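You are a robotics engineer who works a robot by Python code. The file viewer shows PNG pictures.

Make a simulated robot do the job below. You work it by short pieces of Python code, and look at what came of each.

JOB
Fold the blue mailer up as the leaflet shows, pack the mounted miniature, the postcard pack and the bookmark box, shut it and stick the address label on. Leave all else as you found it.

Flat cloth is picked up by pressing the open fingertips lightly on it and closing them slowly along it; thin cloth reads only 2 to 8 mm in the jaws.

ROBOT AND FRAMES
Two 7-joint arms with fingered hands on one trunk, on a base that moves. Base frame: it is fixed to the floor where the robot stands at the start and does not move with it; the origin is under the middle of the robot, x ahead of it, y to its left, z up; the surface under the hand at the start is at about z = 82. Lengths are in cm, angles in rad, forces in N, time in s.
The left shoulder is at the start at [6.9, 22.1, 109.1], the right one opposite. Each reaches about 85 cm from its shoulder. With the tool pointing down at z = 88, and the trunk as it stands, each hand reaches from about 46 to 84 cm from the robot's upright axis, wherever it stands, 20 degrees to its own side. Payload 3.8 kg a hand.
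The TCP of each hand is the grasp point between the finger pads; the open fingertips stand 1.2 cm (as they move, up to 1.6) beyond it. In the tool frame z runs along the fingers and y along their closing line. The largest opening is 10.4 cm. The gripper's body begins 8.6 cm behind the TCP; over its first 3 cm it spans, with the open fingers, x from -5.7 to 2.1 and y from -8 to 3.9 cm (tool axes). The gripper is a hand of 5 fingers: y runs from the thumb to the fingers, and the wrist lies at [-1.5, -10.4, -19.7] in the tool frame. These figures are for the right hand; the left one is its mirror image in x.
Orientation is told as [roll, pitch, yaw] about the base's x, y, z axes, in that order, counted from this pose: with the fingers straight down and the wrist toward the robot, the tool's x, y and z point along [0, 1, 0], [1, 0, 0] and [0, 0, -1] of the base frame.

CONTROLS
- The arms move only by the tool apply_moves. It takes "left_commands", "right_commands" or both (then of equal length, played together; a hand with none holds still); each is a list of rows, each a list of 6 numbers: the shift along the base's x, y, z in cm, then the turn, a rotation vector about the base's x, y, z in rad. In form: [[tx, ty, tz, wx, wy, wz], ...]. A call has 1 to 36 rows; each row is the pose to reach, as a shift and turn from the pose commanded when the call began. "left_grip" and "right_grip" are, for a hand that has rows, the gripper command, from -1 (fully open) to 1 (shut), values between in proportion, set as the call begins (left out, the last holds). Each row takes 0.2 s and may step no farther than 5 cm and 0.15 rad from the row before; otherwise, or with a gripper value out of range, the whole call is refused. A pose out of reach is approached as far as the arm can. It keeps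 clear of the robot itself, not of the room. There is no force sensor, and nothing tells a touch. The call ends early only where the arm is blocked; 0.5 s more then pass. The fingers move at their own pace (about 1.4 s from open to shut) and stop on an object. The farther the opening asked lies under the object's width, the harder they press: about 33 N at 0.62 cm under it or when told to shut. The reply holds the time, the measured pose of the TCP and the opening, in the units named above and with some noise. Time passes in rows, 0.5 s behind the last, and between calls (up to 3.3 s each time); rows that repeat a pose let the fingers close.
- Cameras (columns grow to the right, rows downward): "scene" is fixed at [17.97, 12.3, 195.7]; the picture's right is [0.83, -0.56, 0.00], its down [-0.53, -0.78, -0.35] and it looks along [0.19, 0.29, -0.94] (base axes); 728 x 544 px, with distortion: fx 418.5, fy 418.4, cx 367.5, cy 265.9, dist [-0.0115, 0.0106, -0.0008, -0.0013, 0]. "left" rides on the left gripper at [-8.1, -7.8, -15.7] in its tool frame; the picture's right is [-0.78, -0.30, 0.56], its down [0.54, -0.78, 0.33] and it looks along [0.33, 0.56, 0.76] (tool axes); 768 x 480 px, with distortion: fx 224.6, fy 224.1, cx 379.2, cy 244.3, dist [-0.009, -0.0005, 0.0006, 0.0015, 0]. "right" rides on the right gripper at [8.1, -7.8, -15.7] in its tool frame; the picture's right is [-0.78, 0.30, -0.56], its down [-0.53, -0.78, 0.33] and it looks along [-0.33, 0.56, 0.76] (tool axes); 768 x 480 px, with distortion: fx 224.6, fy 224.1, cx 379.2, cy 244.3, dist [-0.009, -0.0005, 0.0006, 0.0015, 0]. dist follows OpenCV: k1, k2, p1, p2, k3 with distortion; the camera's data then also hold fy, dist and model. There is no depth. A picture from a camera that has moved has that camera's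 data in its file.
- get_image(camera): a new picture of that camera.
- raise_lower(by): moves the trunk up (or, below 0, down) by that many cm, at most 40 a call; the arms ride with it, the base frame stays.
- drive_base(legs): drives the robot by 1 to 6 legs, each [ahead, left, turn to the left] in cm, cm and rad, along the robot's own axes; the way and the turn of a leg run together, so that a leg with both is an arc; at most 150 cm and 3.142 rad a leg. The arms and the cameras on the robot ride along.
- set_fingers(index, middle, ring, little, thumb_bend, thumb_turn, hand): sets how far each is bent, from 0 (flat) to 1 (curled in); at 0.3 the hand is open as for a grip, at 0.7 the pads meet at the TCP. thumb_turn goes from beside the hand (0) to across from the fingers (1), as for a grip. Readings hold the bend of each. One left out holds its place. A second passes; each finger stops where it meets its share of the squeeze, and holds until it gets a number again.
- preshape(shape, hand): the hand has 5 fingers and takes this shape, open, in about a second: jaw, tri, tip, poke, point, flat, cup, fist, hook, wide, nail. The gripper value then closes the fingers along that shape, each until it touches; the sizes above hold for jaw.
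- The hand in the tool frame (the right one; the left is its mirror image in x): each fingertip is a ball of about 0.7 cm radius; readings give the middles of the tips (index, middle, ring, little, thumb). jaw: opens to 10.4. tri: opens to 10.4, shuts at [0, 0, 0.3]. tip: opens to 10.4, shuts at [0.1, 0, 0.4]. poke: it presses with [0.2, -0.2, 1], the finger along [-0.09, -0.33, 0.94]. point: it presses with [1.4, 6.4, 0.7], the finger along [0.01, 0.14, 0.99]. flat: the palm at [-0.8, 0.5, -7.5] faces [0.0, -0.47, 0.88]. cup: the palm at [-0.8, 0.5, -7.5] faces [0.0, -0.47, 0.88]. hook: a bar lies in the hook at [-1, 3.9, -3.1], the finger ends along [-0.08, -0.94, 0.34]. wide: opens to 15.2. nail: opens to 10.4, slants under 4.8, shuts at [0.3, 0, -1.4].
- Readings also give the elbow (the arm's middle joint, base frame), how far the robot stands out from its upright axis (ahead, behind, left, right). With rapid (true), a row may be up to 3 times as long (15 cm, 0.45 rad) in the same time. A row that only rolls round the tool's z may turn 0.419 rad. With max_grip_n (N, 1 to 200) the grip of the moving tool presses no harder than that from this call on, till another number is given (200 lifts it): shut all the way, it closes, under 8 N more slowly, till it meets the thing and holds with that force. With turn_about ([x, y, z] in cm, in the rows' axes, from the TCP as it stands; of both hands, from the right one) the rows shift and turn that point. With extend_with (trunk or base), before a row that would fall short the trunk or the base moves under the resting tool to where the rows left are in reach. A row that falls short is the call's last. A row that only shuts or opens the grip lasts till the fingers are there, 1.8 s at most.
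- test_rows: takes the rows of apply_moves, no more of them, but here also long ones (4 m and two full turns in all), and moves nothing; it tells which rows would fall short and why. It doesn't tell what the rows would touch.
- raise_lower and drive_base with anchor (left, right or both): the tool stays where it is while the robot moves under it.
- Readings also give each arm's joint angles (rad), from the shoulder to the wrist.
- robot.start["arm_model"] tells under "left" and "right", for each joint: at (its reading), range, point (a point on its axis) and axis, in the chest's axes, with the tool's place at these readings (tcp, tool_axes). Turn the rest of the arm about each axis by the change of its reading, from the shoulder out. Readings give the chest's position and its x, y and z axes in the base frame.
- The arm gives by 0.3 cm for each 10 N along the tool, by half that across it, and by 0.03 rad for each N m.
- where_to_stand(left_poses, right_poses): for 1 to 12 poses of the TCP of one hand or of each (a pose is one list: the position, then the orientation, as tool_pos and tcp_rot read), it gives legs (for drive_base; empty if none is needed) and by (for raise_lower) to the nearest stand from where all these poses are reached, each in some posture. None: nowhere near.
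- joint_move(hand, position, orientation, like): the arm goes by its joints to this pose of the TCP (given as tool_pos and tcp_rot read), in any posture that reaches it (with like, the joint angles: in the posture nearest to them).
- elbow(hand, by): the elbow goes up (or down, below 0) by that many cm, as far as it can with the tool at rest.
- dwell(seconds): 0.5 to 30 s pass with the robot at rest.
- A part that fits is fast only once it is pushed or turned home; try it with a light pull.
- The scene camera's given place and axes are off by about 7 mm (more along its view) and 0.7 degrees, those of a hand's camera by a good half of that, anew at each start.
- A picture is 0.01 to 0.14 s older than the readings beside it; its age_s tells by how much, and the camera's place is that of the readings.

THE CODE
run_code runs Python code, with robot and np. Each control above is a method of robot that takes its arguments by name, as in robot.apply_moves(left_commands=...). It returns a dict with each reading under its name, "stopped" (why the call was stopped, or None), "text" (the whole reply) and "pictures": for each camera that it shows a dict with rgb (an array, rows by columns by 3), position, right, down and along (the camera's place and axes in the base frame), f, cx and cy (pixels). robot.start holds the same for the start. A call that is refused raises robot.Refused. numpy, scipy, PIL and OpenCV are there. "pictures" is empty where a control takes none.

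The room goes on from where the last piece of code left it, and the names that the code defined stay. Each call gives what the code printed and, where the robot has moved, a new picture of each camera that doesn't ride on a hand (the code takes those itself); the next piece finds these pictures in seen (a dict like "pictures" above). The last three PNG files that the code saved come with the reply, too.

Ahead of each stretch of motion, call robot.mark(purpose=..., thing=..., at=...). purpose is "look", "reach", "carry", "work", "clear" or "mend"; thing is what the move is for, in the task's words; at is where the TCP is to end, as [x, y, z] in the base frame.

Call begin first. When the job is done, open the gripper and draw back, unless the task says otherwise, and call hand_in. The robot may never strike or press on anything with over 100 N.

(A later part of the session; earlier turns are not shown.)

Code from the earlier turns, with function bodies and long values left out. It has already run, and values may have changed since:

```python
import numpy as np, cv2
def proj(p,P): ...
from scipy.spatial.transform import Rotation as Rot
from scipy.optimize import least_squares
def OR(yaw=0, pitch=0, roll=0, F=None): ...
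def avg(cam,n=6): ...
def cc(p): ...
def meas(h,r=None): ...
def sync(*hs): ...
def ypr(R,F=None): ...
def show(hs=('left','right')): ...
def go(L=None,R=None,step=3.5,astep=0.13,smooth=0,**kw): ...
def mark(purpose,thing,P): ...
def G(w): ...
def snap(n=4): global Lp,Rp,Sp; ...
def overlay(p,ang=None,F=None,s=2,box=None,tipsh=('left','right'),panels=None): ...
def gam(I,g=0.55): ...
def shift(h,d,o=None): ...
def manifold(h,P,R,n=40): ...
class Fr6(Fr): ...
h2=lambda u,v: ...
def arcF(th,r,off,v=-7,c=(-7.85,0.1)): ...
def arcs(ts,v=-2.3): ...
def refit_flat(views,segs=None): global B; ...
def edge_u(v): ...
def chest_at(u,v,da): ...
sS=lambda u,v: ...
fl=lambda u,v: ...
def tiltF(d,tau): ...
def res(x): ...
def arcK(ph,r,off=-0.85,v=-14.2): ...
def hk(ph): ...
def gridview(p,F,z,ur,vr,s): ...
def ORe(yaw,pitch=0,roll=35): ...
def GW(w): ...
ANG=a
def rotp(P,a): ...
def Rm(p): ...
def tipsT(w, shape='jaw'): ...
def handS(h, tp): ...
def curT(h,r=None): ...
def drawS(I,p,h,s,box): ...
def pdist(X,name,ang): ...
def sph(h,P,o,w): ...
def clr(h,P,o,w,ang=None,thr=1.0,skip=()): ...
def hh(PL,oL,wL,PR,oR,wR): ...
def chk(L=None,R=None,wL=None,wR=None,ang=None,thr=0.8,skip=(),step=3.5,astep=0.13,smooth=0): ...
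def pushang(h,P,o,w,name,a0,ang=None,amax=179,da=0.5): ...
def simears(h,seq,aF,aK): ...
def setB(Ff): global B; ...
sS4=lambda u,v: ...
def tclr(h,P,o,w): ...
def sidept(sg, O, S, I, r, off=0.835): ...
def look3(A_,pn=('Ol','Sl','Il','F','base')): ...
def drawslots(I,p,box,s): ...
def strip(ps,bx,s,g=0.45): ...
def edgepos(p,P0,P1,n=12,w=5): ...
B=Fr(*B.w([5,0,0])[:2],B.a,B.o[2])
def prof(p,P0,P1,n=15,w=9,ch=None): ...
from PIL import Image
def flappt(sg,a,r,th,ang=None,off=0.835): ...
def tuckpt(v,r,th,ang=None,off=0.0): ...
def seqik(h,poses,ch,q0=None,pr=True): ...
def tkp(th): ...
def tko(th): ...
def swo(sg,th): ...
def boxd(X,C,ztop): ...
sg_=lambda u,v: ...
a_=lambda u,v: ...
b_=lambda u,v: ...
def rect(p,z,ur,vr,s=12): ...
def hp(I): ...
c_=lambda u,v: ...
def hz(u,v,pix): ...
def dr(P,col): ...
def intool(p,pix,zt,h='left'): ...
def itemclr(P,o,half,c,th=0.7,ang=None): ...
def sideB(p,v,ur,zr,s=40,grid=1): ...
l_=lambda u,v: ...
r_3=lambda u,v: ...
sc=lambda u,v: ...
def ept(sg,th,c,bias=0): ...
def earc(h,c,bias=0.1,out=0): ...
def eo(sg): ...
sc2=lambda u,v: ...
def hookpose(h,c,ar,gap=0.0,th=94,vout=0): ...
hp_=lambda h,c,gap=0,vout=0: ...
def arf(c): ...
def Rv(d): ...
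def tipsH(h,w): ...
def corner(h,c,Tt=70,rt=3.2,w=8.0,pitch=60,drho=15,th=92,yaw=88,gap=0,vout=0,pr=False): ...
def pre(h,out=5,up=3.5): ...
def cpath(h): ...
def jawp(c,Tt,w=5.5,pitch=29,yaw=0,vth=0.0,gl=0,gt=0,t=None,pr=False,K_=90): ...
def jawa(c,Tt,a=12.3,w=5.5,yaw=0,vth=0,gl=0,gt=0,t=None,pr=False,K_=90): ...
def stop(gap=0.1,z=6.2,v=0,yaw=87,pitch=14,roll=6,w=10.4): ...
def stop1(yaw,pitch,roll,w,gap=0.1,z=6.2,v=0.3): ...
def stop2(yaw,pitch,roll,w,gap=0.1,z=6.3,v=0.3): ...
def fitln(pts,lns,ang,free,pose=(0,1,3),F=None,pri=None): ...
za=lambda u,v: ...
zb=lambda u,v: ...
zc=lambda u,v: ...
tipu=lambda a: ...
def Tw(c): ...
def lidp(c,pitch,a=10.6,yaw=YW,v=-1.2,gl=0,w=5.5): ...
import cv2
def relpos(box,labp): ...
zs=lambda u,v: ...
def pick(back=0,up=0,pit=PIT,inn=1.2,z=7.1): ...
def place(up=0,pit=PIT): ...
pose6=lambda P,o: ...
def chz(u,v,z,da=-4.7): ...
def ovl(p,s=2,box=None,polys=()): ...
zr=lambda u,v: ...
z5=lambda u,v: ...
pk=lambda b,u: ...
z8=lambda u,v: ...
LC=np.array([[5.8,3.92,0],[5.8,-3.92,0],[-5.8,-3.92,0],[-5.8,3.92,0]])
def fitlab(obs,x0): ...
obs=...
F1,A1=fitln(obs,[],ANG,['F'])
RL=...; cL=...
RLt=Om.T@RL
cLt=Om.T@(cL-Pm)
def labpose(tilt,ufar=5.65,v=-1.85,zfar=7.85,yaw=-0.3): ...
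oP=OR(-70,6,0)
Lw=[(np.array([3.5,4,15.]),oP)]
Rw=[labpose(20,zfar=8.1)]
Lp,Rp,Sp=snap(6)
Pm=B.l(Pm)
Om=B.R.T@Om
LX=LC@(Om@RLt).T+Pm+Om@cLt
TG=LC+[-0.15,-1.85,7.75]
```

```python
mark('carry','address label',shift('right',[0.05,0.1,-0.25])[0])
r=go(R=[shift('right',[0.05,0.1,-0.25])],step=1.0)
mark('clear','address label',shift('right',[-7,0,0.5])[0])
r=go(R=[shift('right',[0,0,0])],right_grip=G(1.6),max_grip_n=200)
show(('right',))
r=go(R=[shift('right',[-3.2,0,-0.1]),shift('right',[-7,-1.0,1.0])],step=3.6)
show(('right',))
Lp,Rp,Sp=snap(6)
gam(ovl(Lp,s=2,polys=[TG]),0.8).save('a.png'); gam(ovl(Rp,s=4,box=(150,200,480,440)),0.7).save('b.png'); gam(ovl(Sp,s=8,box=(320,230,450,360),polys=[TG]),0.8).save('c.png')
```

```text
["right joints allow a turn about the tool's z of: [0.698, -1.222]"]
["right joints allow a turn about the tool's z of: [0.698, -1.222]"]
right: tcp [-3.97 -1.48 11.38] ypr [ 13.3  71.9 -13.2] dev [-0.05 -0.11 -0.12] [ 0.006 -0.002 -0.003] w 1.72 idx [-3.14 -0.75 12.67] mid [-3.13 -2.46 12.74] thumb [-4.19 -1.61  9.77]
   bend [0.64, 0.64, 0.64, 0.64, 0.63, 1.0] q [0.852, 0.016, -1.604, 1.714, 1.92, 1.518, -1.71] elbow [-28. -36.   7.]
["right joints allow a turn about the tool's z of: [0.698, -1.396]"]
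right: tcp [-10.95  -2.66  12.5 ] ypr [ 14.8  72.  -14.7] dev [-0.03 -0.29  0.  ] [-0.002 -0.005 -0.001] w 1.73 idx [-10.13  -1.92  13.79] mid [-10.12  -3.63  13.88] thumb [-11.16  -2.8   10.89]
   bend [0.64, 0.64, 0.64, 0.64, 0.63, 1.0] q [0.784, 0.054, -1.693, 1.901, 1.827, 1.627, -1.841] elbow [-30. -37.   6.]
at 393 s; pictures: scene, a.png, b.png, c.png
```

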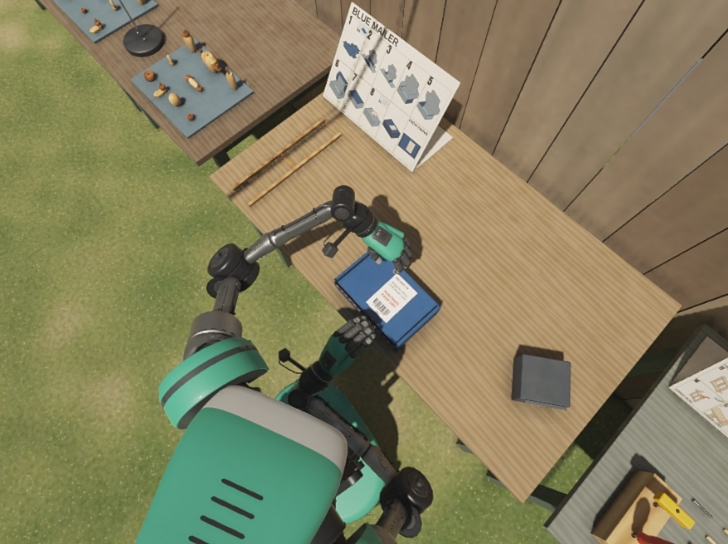

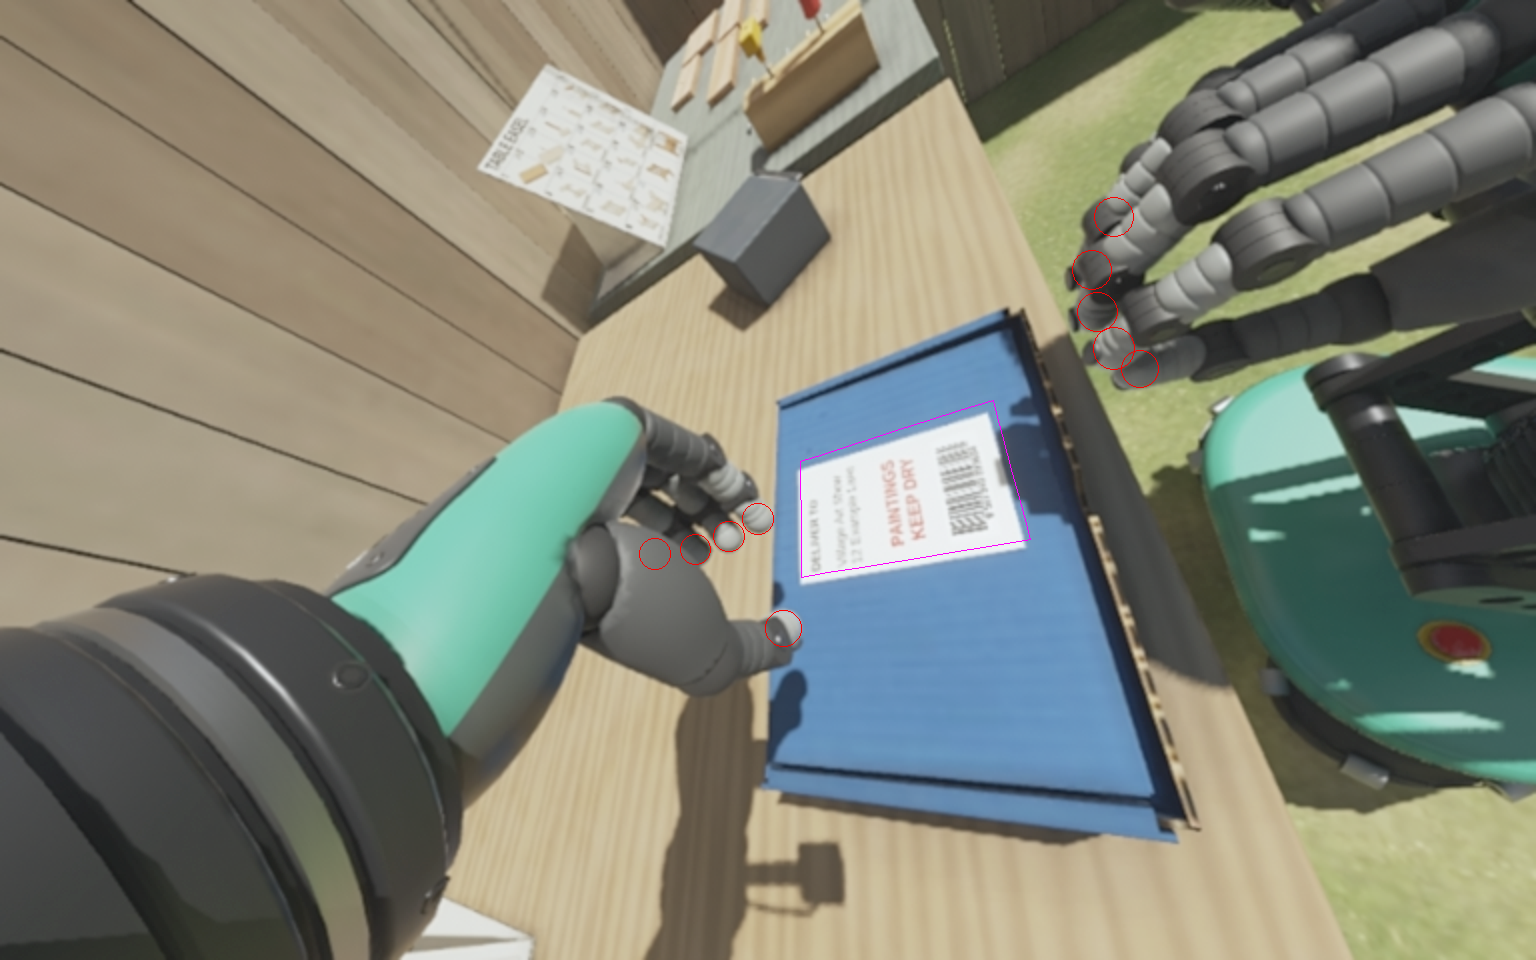

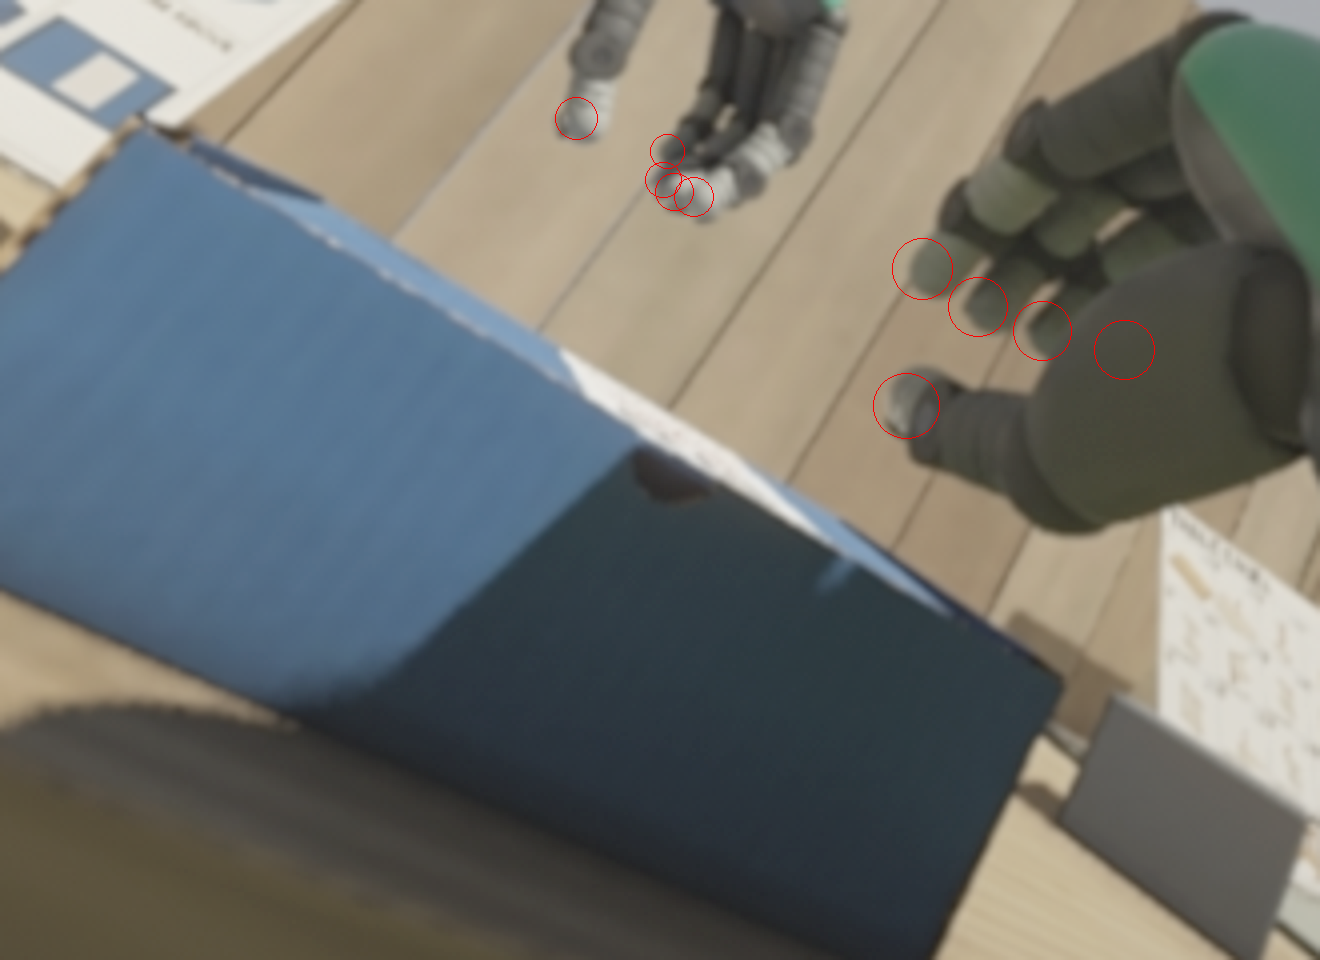

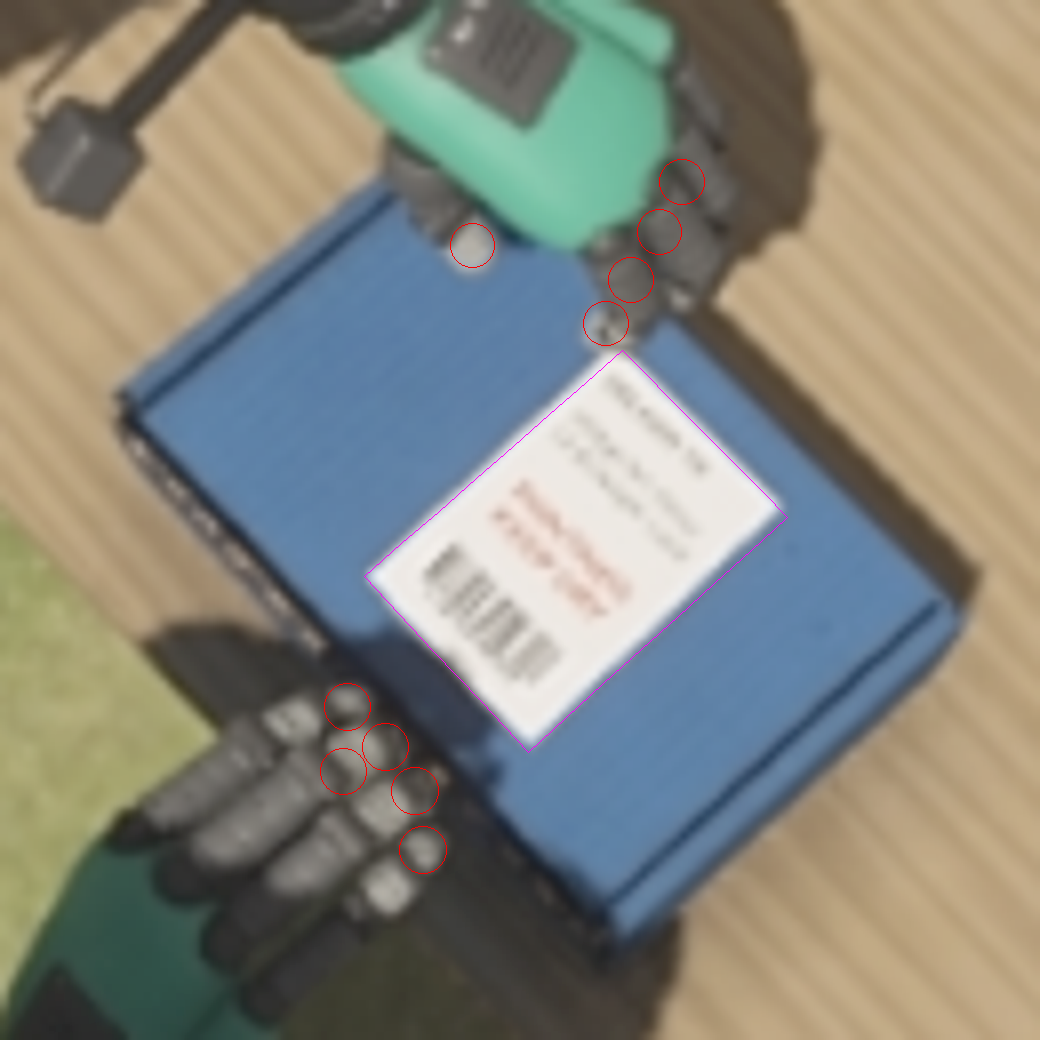

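```python
oP=OR(-72,2,0); tP=tipsH('left',3.5)@(B.R.T@oP).T; print(np.round(tP,2))
def prs(u,d): return (np.array([u,-1.7,7.72+0.7-tP[[0,1,4],2].min()-d]),oP)
Lw=[prs(-0.4,-2.5),prs(-0.4,-0.5),prs(-0.4,0.65)]
Rw=[(np.array([-12.5,-11,16.]),OR(10,68,-5)),(np.array([-13,-15,17.5]),OR(10,66,0)),(np.array([-13,-16,18.]),OR(10,66,0))]
r=go(L=Lw,R=Rw,test=True,step=[3.5,1.8,0.6])
chk(L=Lw,R=Rw,step=[3.5,1.8,0.6],thr=0.5)
```

```text
[[ 0.19 -2.53 -0.28]
 [ 1.81 -2.   -0.31]
 [ 3.39 -1.58  0.09]
 [ 4.81 -1.1   1.52]
 [-0.78  2.41 -0.36]]
8 rows: right hand would fall short: row 3, 4, 5, 6, 7, 8 (row 3: the arm would meet the robot's body; short by 2.1 cm and 0.017 rad; the last pose is in reach with the trunk moved by 5.0 cm; with extend_with the robot looks for a place from which the rows are in reach)
left fingertips at the last pose, as now bent (base frame): [[39.4, 32.3, 89.7], [41.0, 33.1, 89.7], [42.4, 33.7, 90.1], [43.9, 34.2, 91.4], [37.8, 37.1, 89.7]]
right fingertips at the last pose, as now bent (base frame): [[29.2, 19.6, 101.3], [29.7, 18.0, 101.3], [29.9, 16.3, 101.5], [29.3, 14.5, 102.1], [28.1, 18.6, 98.5]]
 0 L[ 2.2  2.1 13.8]  []  R[-11.4  -5.2  13.6]  []   
 1 L[ 1.   0.3 12.6]  []  R[-11.9  -8.   14.8]  []   
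 2 L[-0.3 -1.6 11.4]  []  R[-12.5 -10.8  15.9]  []   
 3 L[-0.4 -1.7 10.6]  []  R[-12.7 -12.3  16.5]  []   
 4 L[-0.4 -1.7  9.9]  []  R[-12.9 -13.8  17.1]  []   
 5 L[-0.4 -1.7  9.2]  ['L:THUMBtip 0.32']  R[-13.  -15.1  17.5] IK1.4 []   
 6 L[-0.4 -1.7  8.7]  ['L:THUMBtip -0.21']  R[-13.  -15.5  17.8] IK1.7 []   
 7 L[-0.4 -1.7  8.1]  ['L:THUMBtip -0.73']  R[-13. -16.  18.] IK2.0 []   
left [ 0.99  1.09 -0.77  1.96  1.61 -1.17 -0.48]
right [ 0.01  0.39 -1.07  2.46  1.65  0.85 -1.95]
at 393 s; pictures: scene
```

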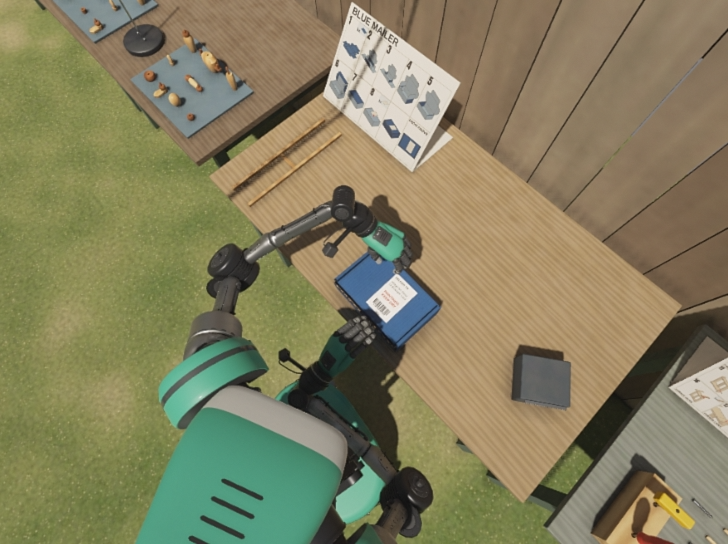

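```python
Rw=[(np.array([-7.5,-13,16.]),OR(15,68,-3)),(np.array([-5,-21,17.5]),OR(20,66,0)),(np.array([-3.5,-27,18.]),OR(22,65,0))]
r=go(L=Lw,R=Rw,test=True,step=[3.5,2.8,2.0])
if 'every row is in reach' in r['text']:
    mark('work','address label',Lw[-1][0])
    r=go(L=Lw,R=Rw,step=[3.5,2.8,2.0],hold=5)
    show()
    Lp,Rp,Sp=snap(5)
    gam(ovl(Lp,s=2,polys=[TG]),0.8).save('a.png'); gam(ovl(Rp,s=2),0.8).save('b.png'); gam(ovl(Sp,s=8,box=(320,230,450,360),polys=[TG]),0.8).save('c.png')
```

```text
10 rows: every row is in reach
left fingertips at the last pose, as now bent (base frame): [[39.4, 32.3, 89.7], [41.0, 33.1, 89.7], [42.4, 33.7, 90.1], [43.9, 34.2, 91.4], [37.8, 37.1, 89.7]]
right fingertips at the last pose, as now bent (base frame): [[39.9, 10.2, 101.2], [40.8, 8.7, 101.2], [41.3, 7.1, 101.5], [41.2, 5.3, 102.1], [39.0, 9.0, 98.5]]
["left joints allow a turn about the tool's z of: [2.793, -2.967]", "right joints allow a turn about the tool's z of: [0.524, -0.873]"]
left: tcp [-0.34 -1.68  8.68] ypr [-71.8   1.5   0.1] dev [0.06 0.02 0.55] [0.009 0.002 0.004] w 3.47 idx [-0.14 -4.1   8.35] mid [ 1.45 -3.64  8.37] thumb [-1.2   0.78  8.33]
   bend [0.56, 0.57, 0.57, 0.57, 0.56, 1.0] q [0.749, 0.876, -0.412, 1.962, 1.431, -1.422, -0.478] elbow [-26.  27.  15.]
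right: tcp [ -3.59 -27.05  17.96] ypr [22.  65.1 -0.2] dev [-0.09 -0.05 -0.04] [-0.    -0.003 -0.003] w 1.73 idx [ -2.9  -26.1   19.18] mid [ -2.29 -27.69  19.14] thumb [ -3.98 -27.22  16.38]
   bend [0.64, 0.64, 0.64, 0.64, 0.63, 1.0] q [1.033, 1.269, -1.4, 2.473, 2.176, 0.822, -1.157] elbow [-40. -65.  23.]
at 397 s; pictures: scene, a.png, b.png, c.png
```

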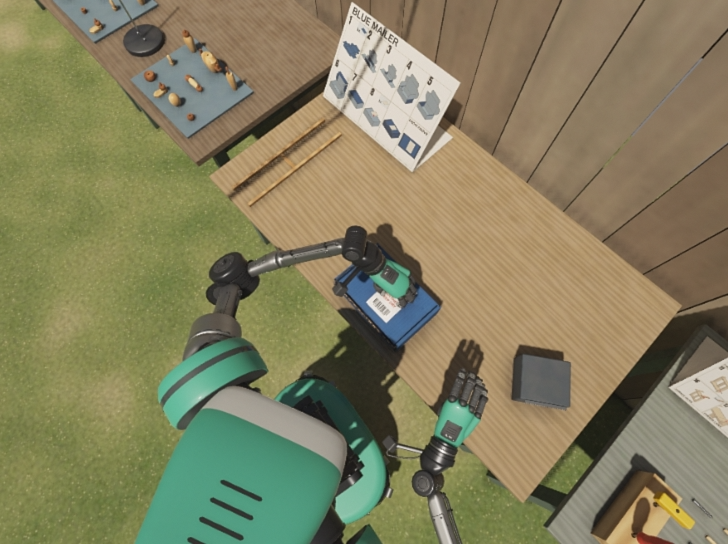

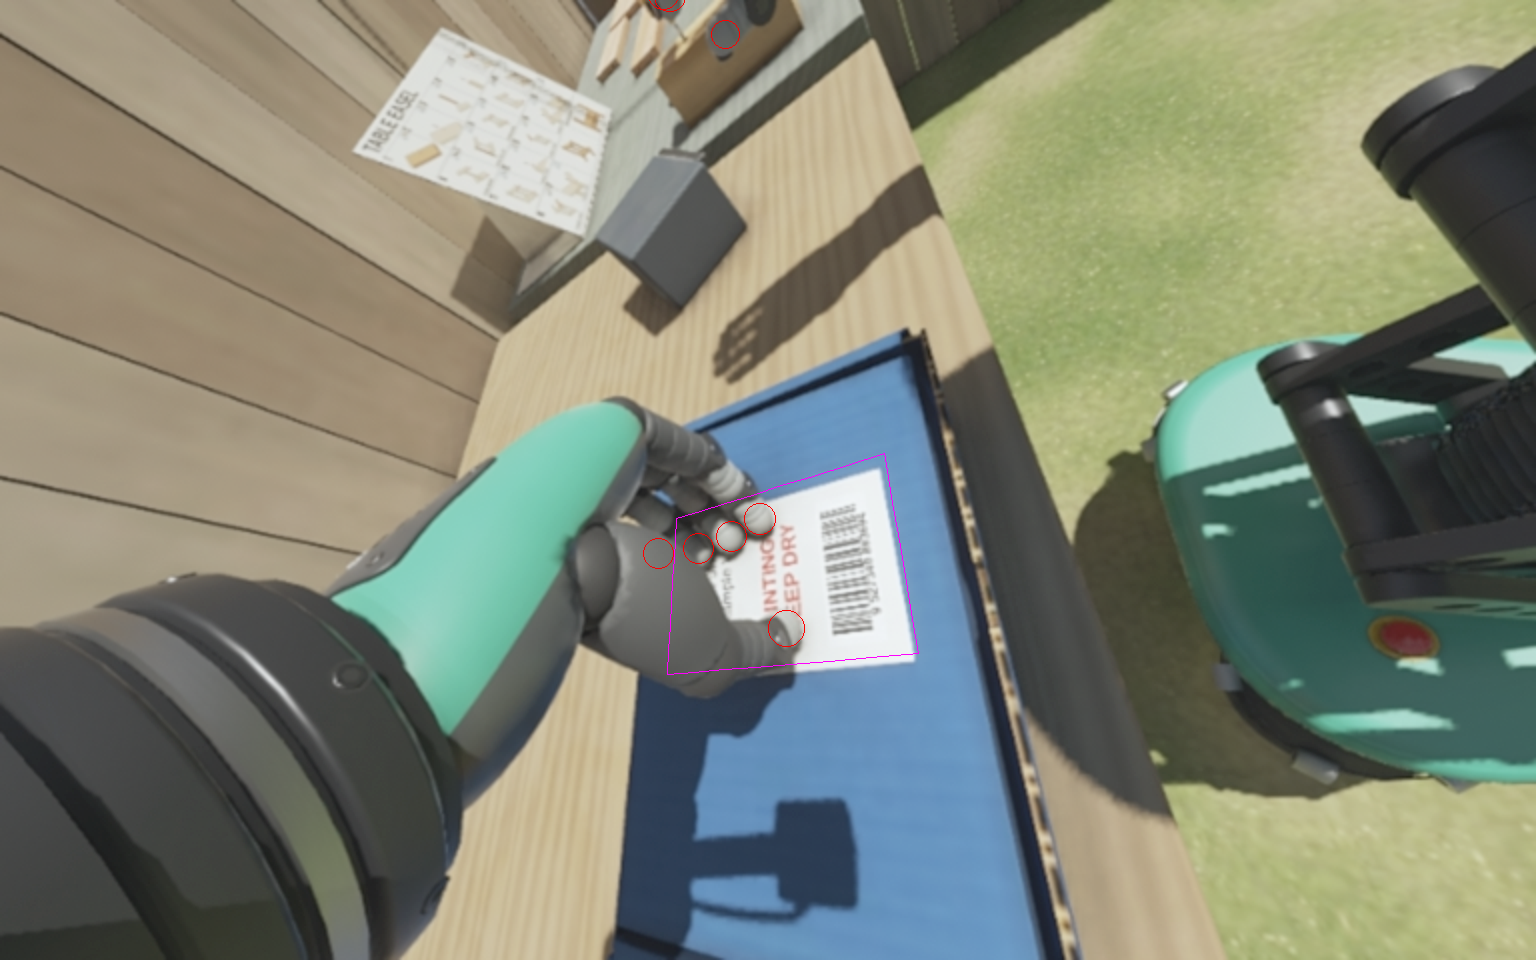

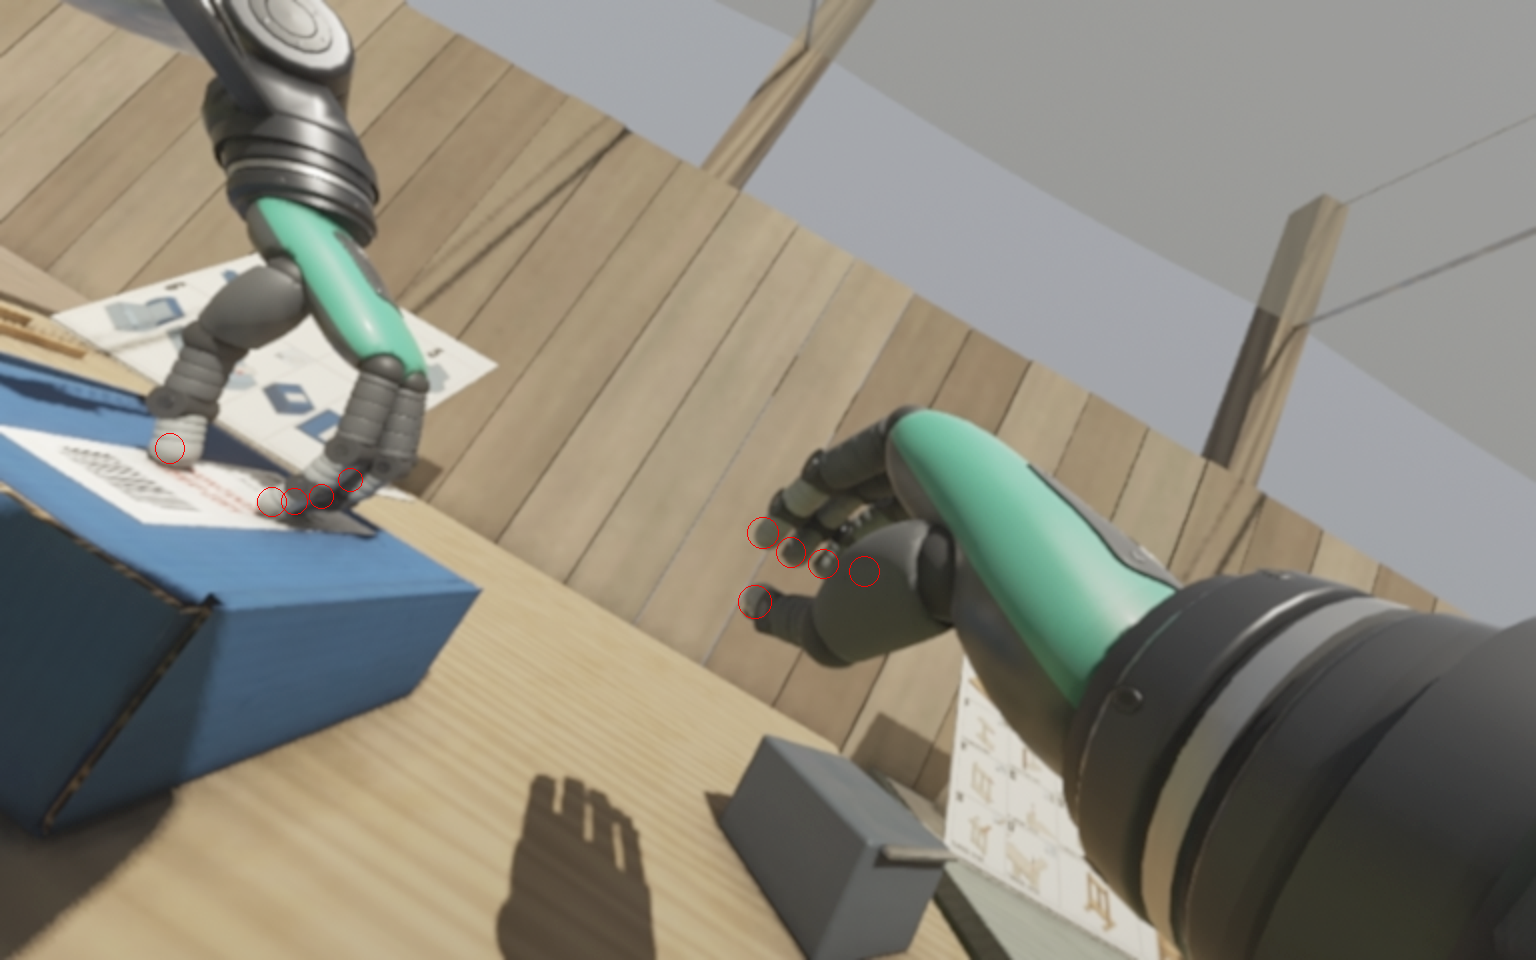

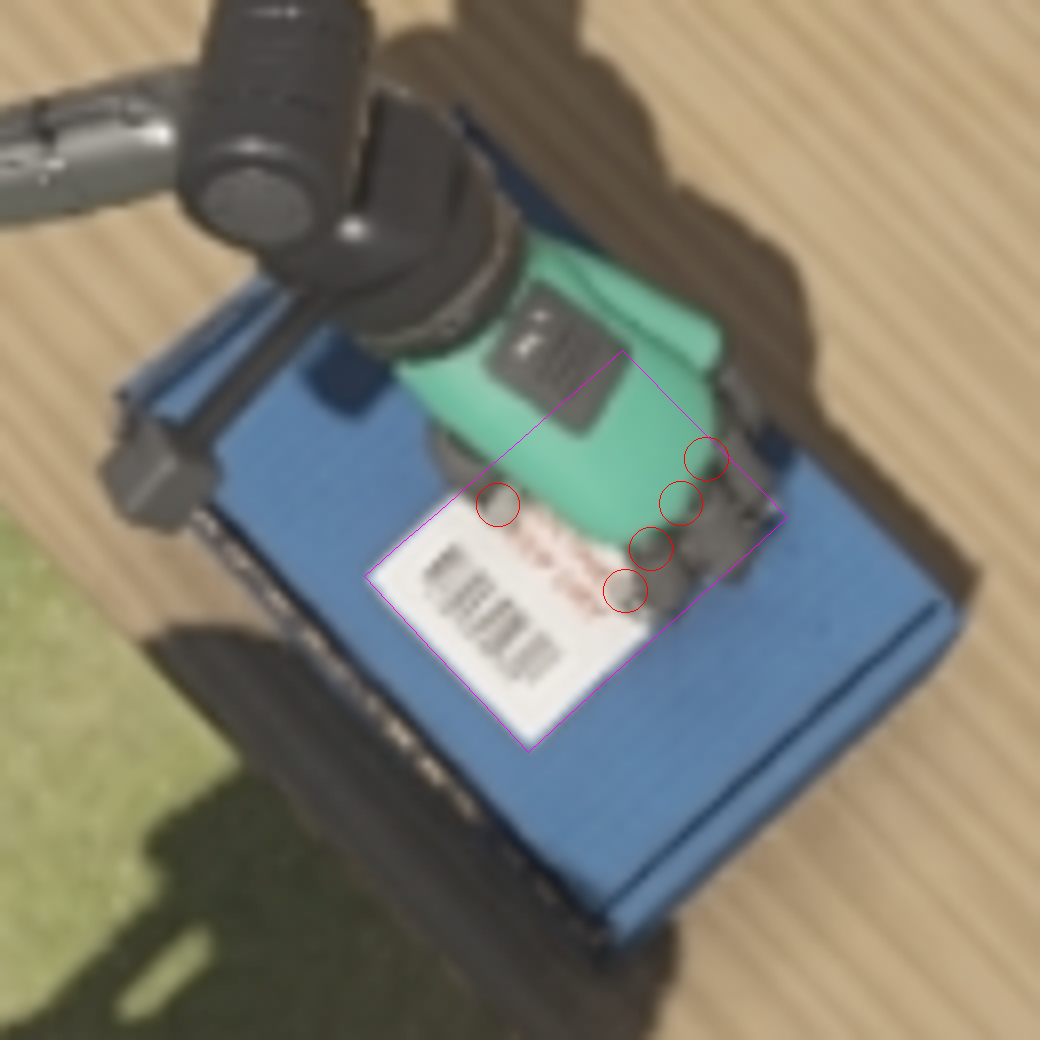

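```python
mark('work','address label',prs(-3.6,0.6)[0])
r=go(L=[prs(-0.4,-1.0),prs(-3.6,-1.0),prs(-3.6,0.6)],step=[1.6,2.2,0.9],smooth=4,hold=3); show(('left',))
mark('work','address label',prs(2.9,0.5)[0])
r=go(L=[prs(-3.6,-1.0),prs(2.9,-1.0),prs(2.9,0.5)],step=[1.6,3.0,0.9],smooth=4,hold=3); show(('left',))
Lw=[prs(2.9,-2.0),(np.array([0,9,18.]),OR(-60,15,0)),(np.array([-4,20,23.]),OR(-50,25,0))]
mark('clear','blue mailer',Lw[-1][0])
r=go(L=Lw[:1],step=1.5)
r=go(L=Lw[1:],R=[shift('right',[0,0,0])]*2,step=4,smooth=6,left_grip=-1,right_grip=-1)
show()
Lp,Rp,Sp=snap(6)
gam(ovl(Lp,s=2),0.8).save('a.png'); gam(ovl(Rp,s=2),0.8).save('b.png'); gam(ovl(Sp,s=8,box=(320,230,450,360),polys=[TG]),0.8).save('c.png')
```

```text
["left joints allow a turn about the tool's z of: [2.793, -2.967]"]
left: tcp [-3.45 -1.68  8.51] ypr [-71.7   1.6   0.1] dev [0.15 0.02 0.33] [0.007 0.001 0.005] w 3.54 idx [-3.25 -4.1   8.19] mid [-1.65 -3.63  8.21] thumb [-4.23  0.68  8.16]
   bend [0.56, 0.57, 0.57, 0.57, 0.55, 1.0] q [0.644, 0.948, -0.354, 2.093, 1.45, -1.384, -0.426] elbow [-29.  29.  15.]
["left joints allow a turn about the tool's z of: [2.618, -3.142]"]
left: tcp [ 2.89 -1.67  8.95] ypr [-71.8   1.4  -0.1] dev [-0.01  0.03  0.67] [0.01  0.004 0.003] w 3.45 idx [ 3.09 -4.09  8.62] mid [ 4.68 -3.63  8.64] thumb [2.09 0.82 8.57]
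   bend [0.56, 0.57, 0.57, 0.57, 0.56, 1.0] q [0.843, 0.808, -0.457, 1.82, 1.414, -1.449, -0.538] elbow [-25.  26.  15.]
["left joints allow a turn about the tool's z of: [2.618, -3.316]"]
["left joints allow a turn about the tool's z of: [1.396, -4.014]", "right joints allow a turn about the tool's z of: [0.349, -0.873]"]
left: tcp [-4.14 19.97 22.67] ypr [-49.8  24.6  -0.2] dev [-0.14 -0.03 -0.33] [0.004 0.007 0.002] w 10.13 idx [-1.11 15.45 24.78] mid [ 0.22 16.46 24.79] thumb [-7.55 23.92 20.04]
   bend [0.31, 0.3, 0.3, 0.33, 0.3, 0.97] q [0.11, 0.911, 0.792, 1.97, 1.796, -1.534, -0.581] elbow [-38.  31.  14.]
right: tcp [ -3.42 -27.15  18.  ] ypr [22.  64.9 -0.1] dev [ 0.08 -0.15 -0.  ] [-0.001  0.001 -0.003] w 10.38 idx [ -1.14 -25.56  23.05] mid [ -0.32 -27.15  23.17] thumb [ -5.57 -28.13  12.49]
   bend [0.3, 0.3, 0.3, 0.33, 0.29, 0.98] q [1.033, 1.272, -1.4, 2.48, 2.178, 0.824, -1.161] elbow [-39. -65.  23.]
at 404 s; pictures: scene, a.png, b.png, c.png
```

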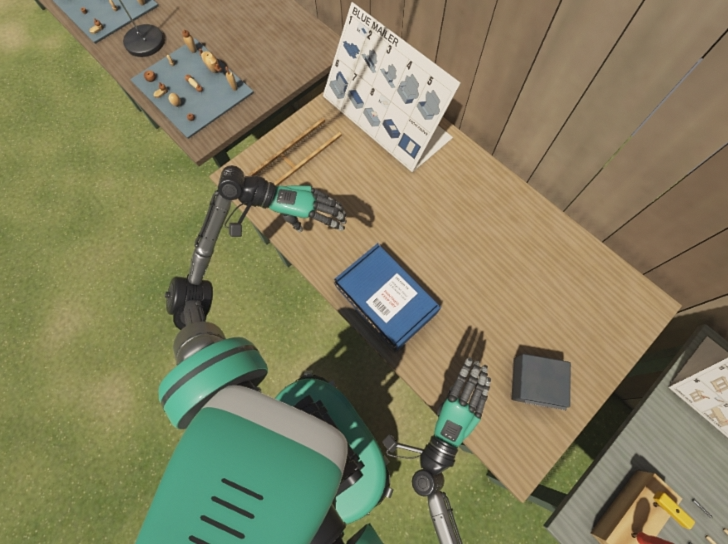

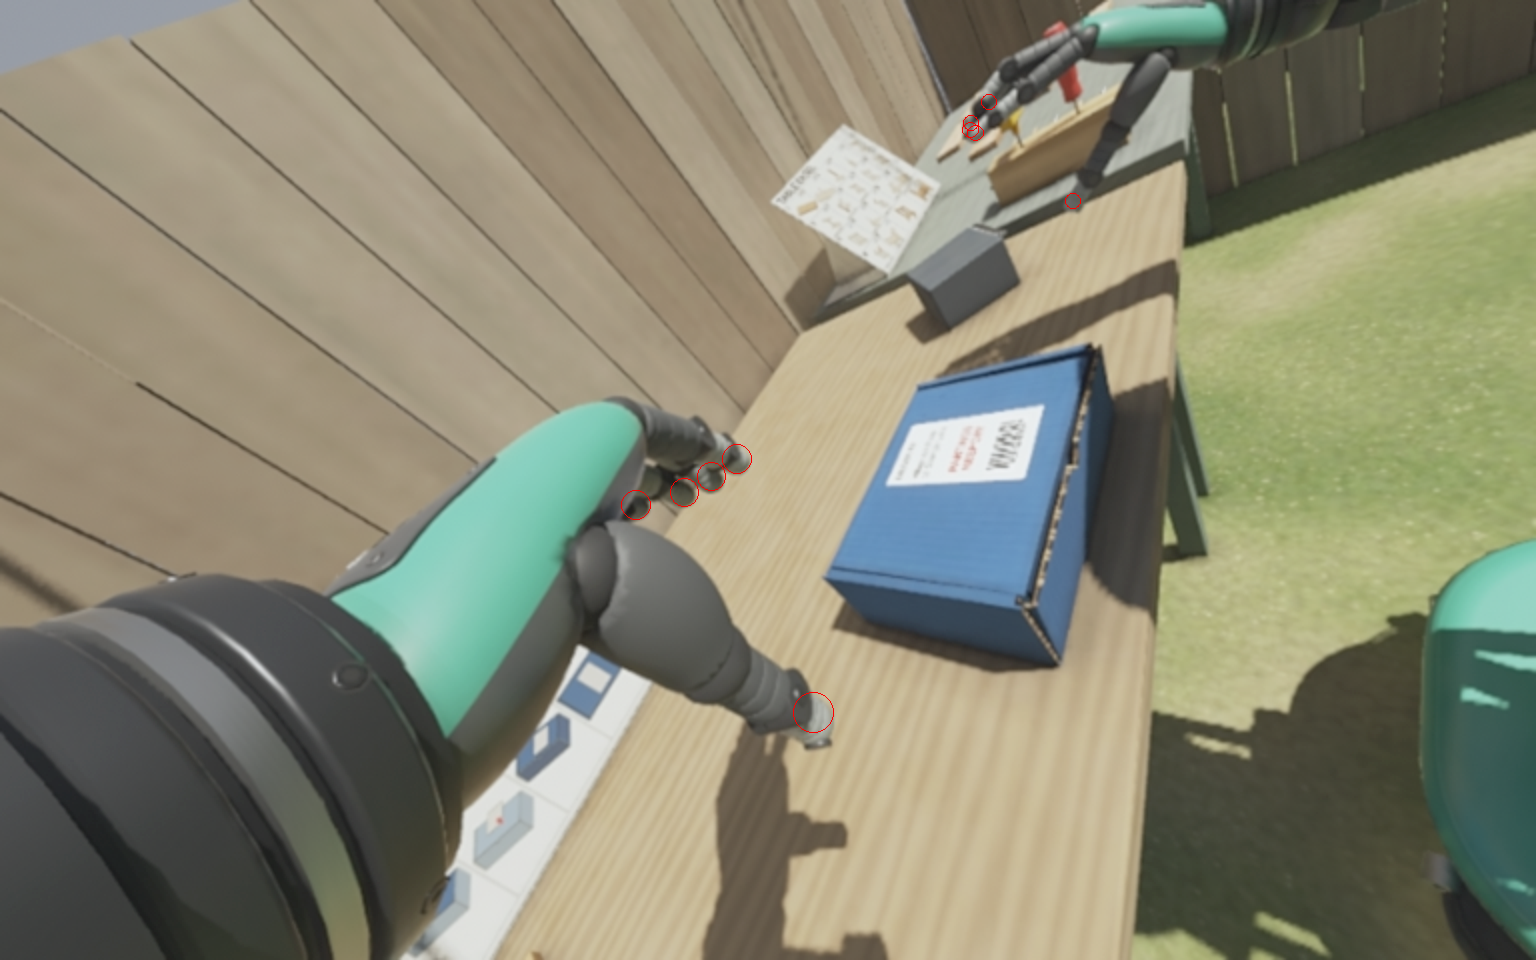

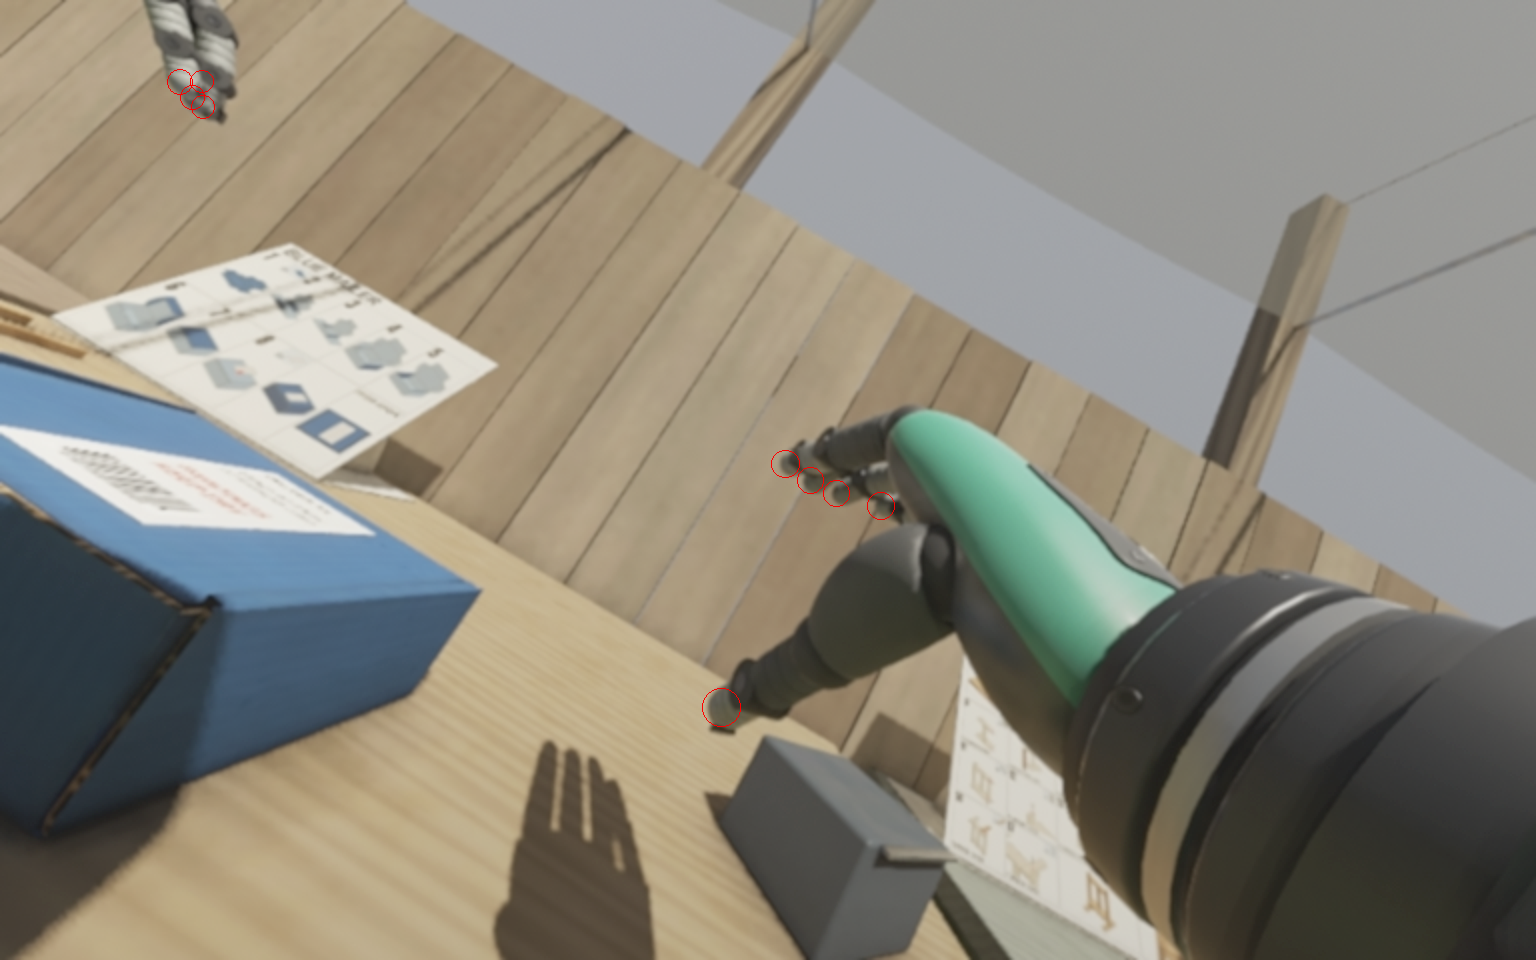

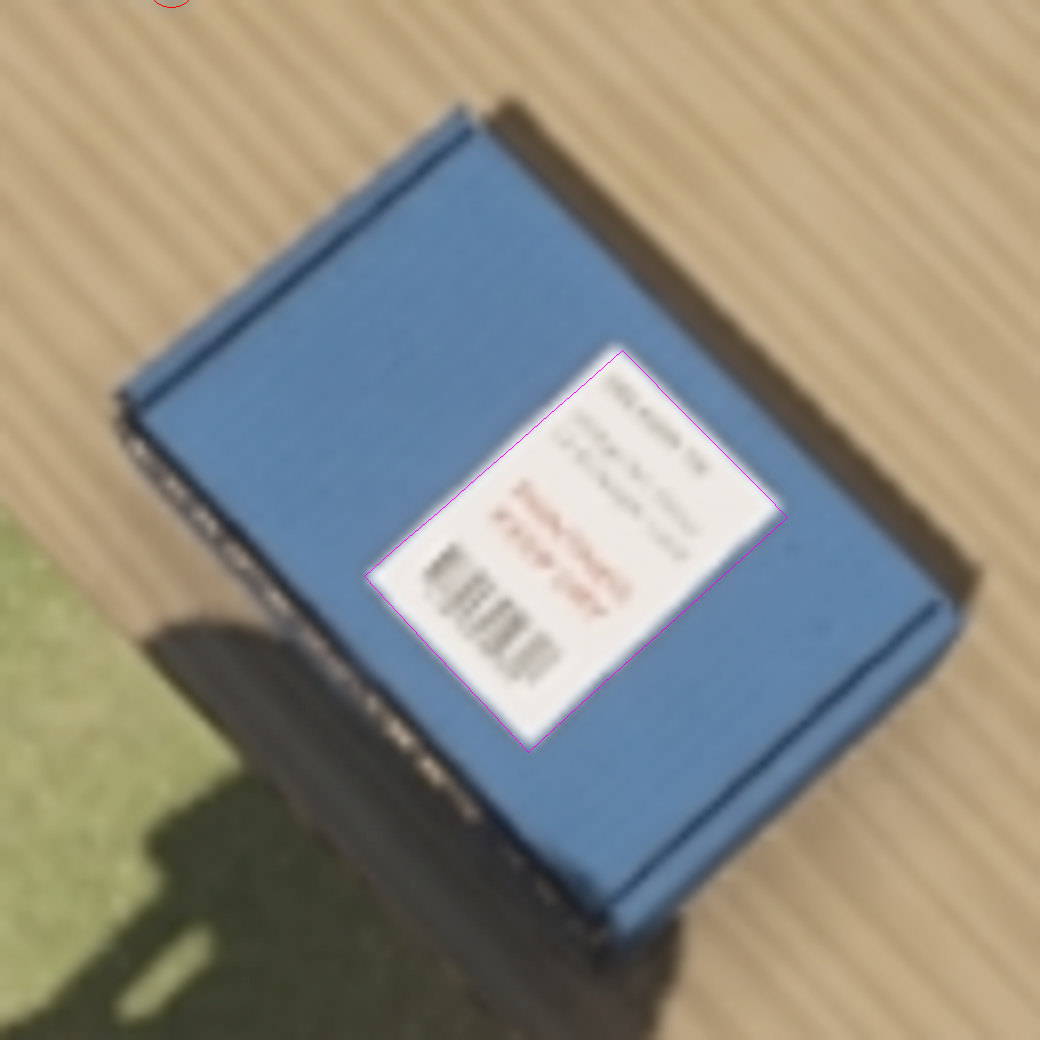

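```python
S0=robot.start['pictures']['scene']['rgb']; Sp=avg('scene',6)
I=Image.new('RGB',(728*2,544)); I.paste(Image.fromarray(S0),(0,0)); I.paste(Image.fromarray(Sp['rgb']),(728,0)); I.save('a.png')
D=np.abs(cv2.GaussianBlur(S0,(3,3),0).astype(float)-cv2.GaussianBlur(Sp['rgb'],(3,3),0)).mean(2)
Image.fromarray(np.clip(D*4,0,255).astype(np.uint8)).resize((1456,1088)).save('b.png')
relpos([(464,106),(966,612),(622,952),(116,392)],[(616,343),(786,511),(529,747),(367,574)])
```

```text
[[5.78000020980835, 2.2699999809265137], [5.909999847412109, -5.860000133514404], [-5.730000019073486, -5.739999771118164], [-5.820000171661377, 1.9900000095367432]] centre [ 0.04 -1.84]
at 404 s; pictures: a.png, b.png
```

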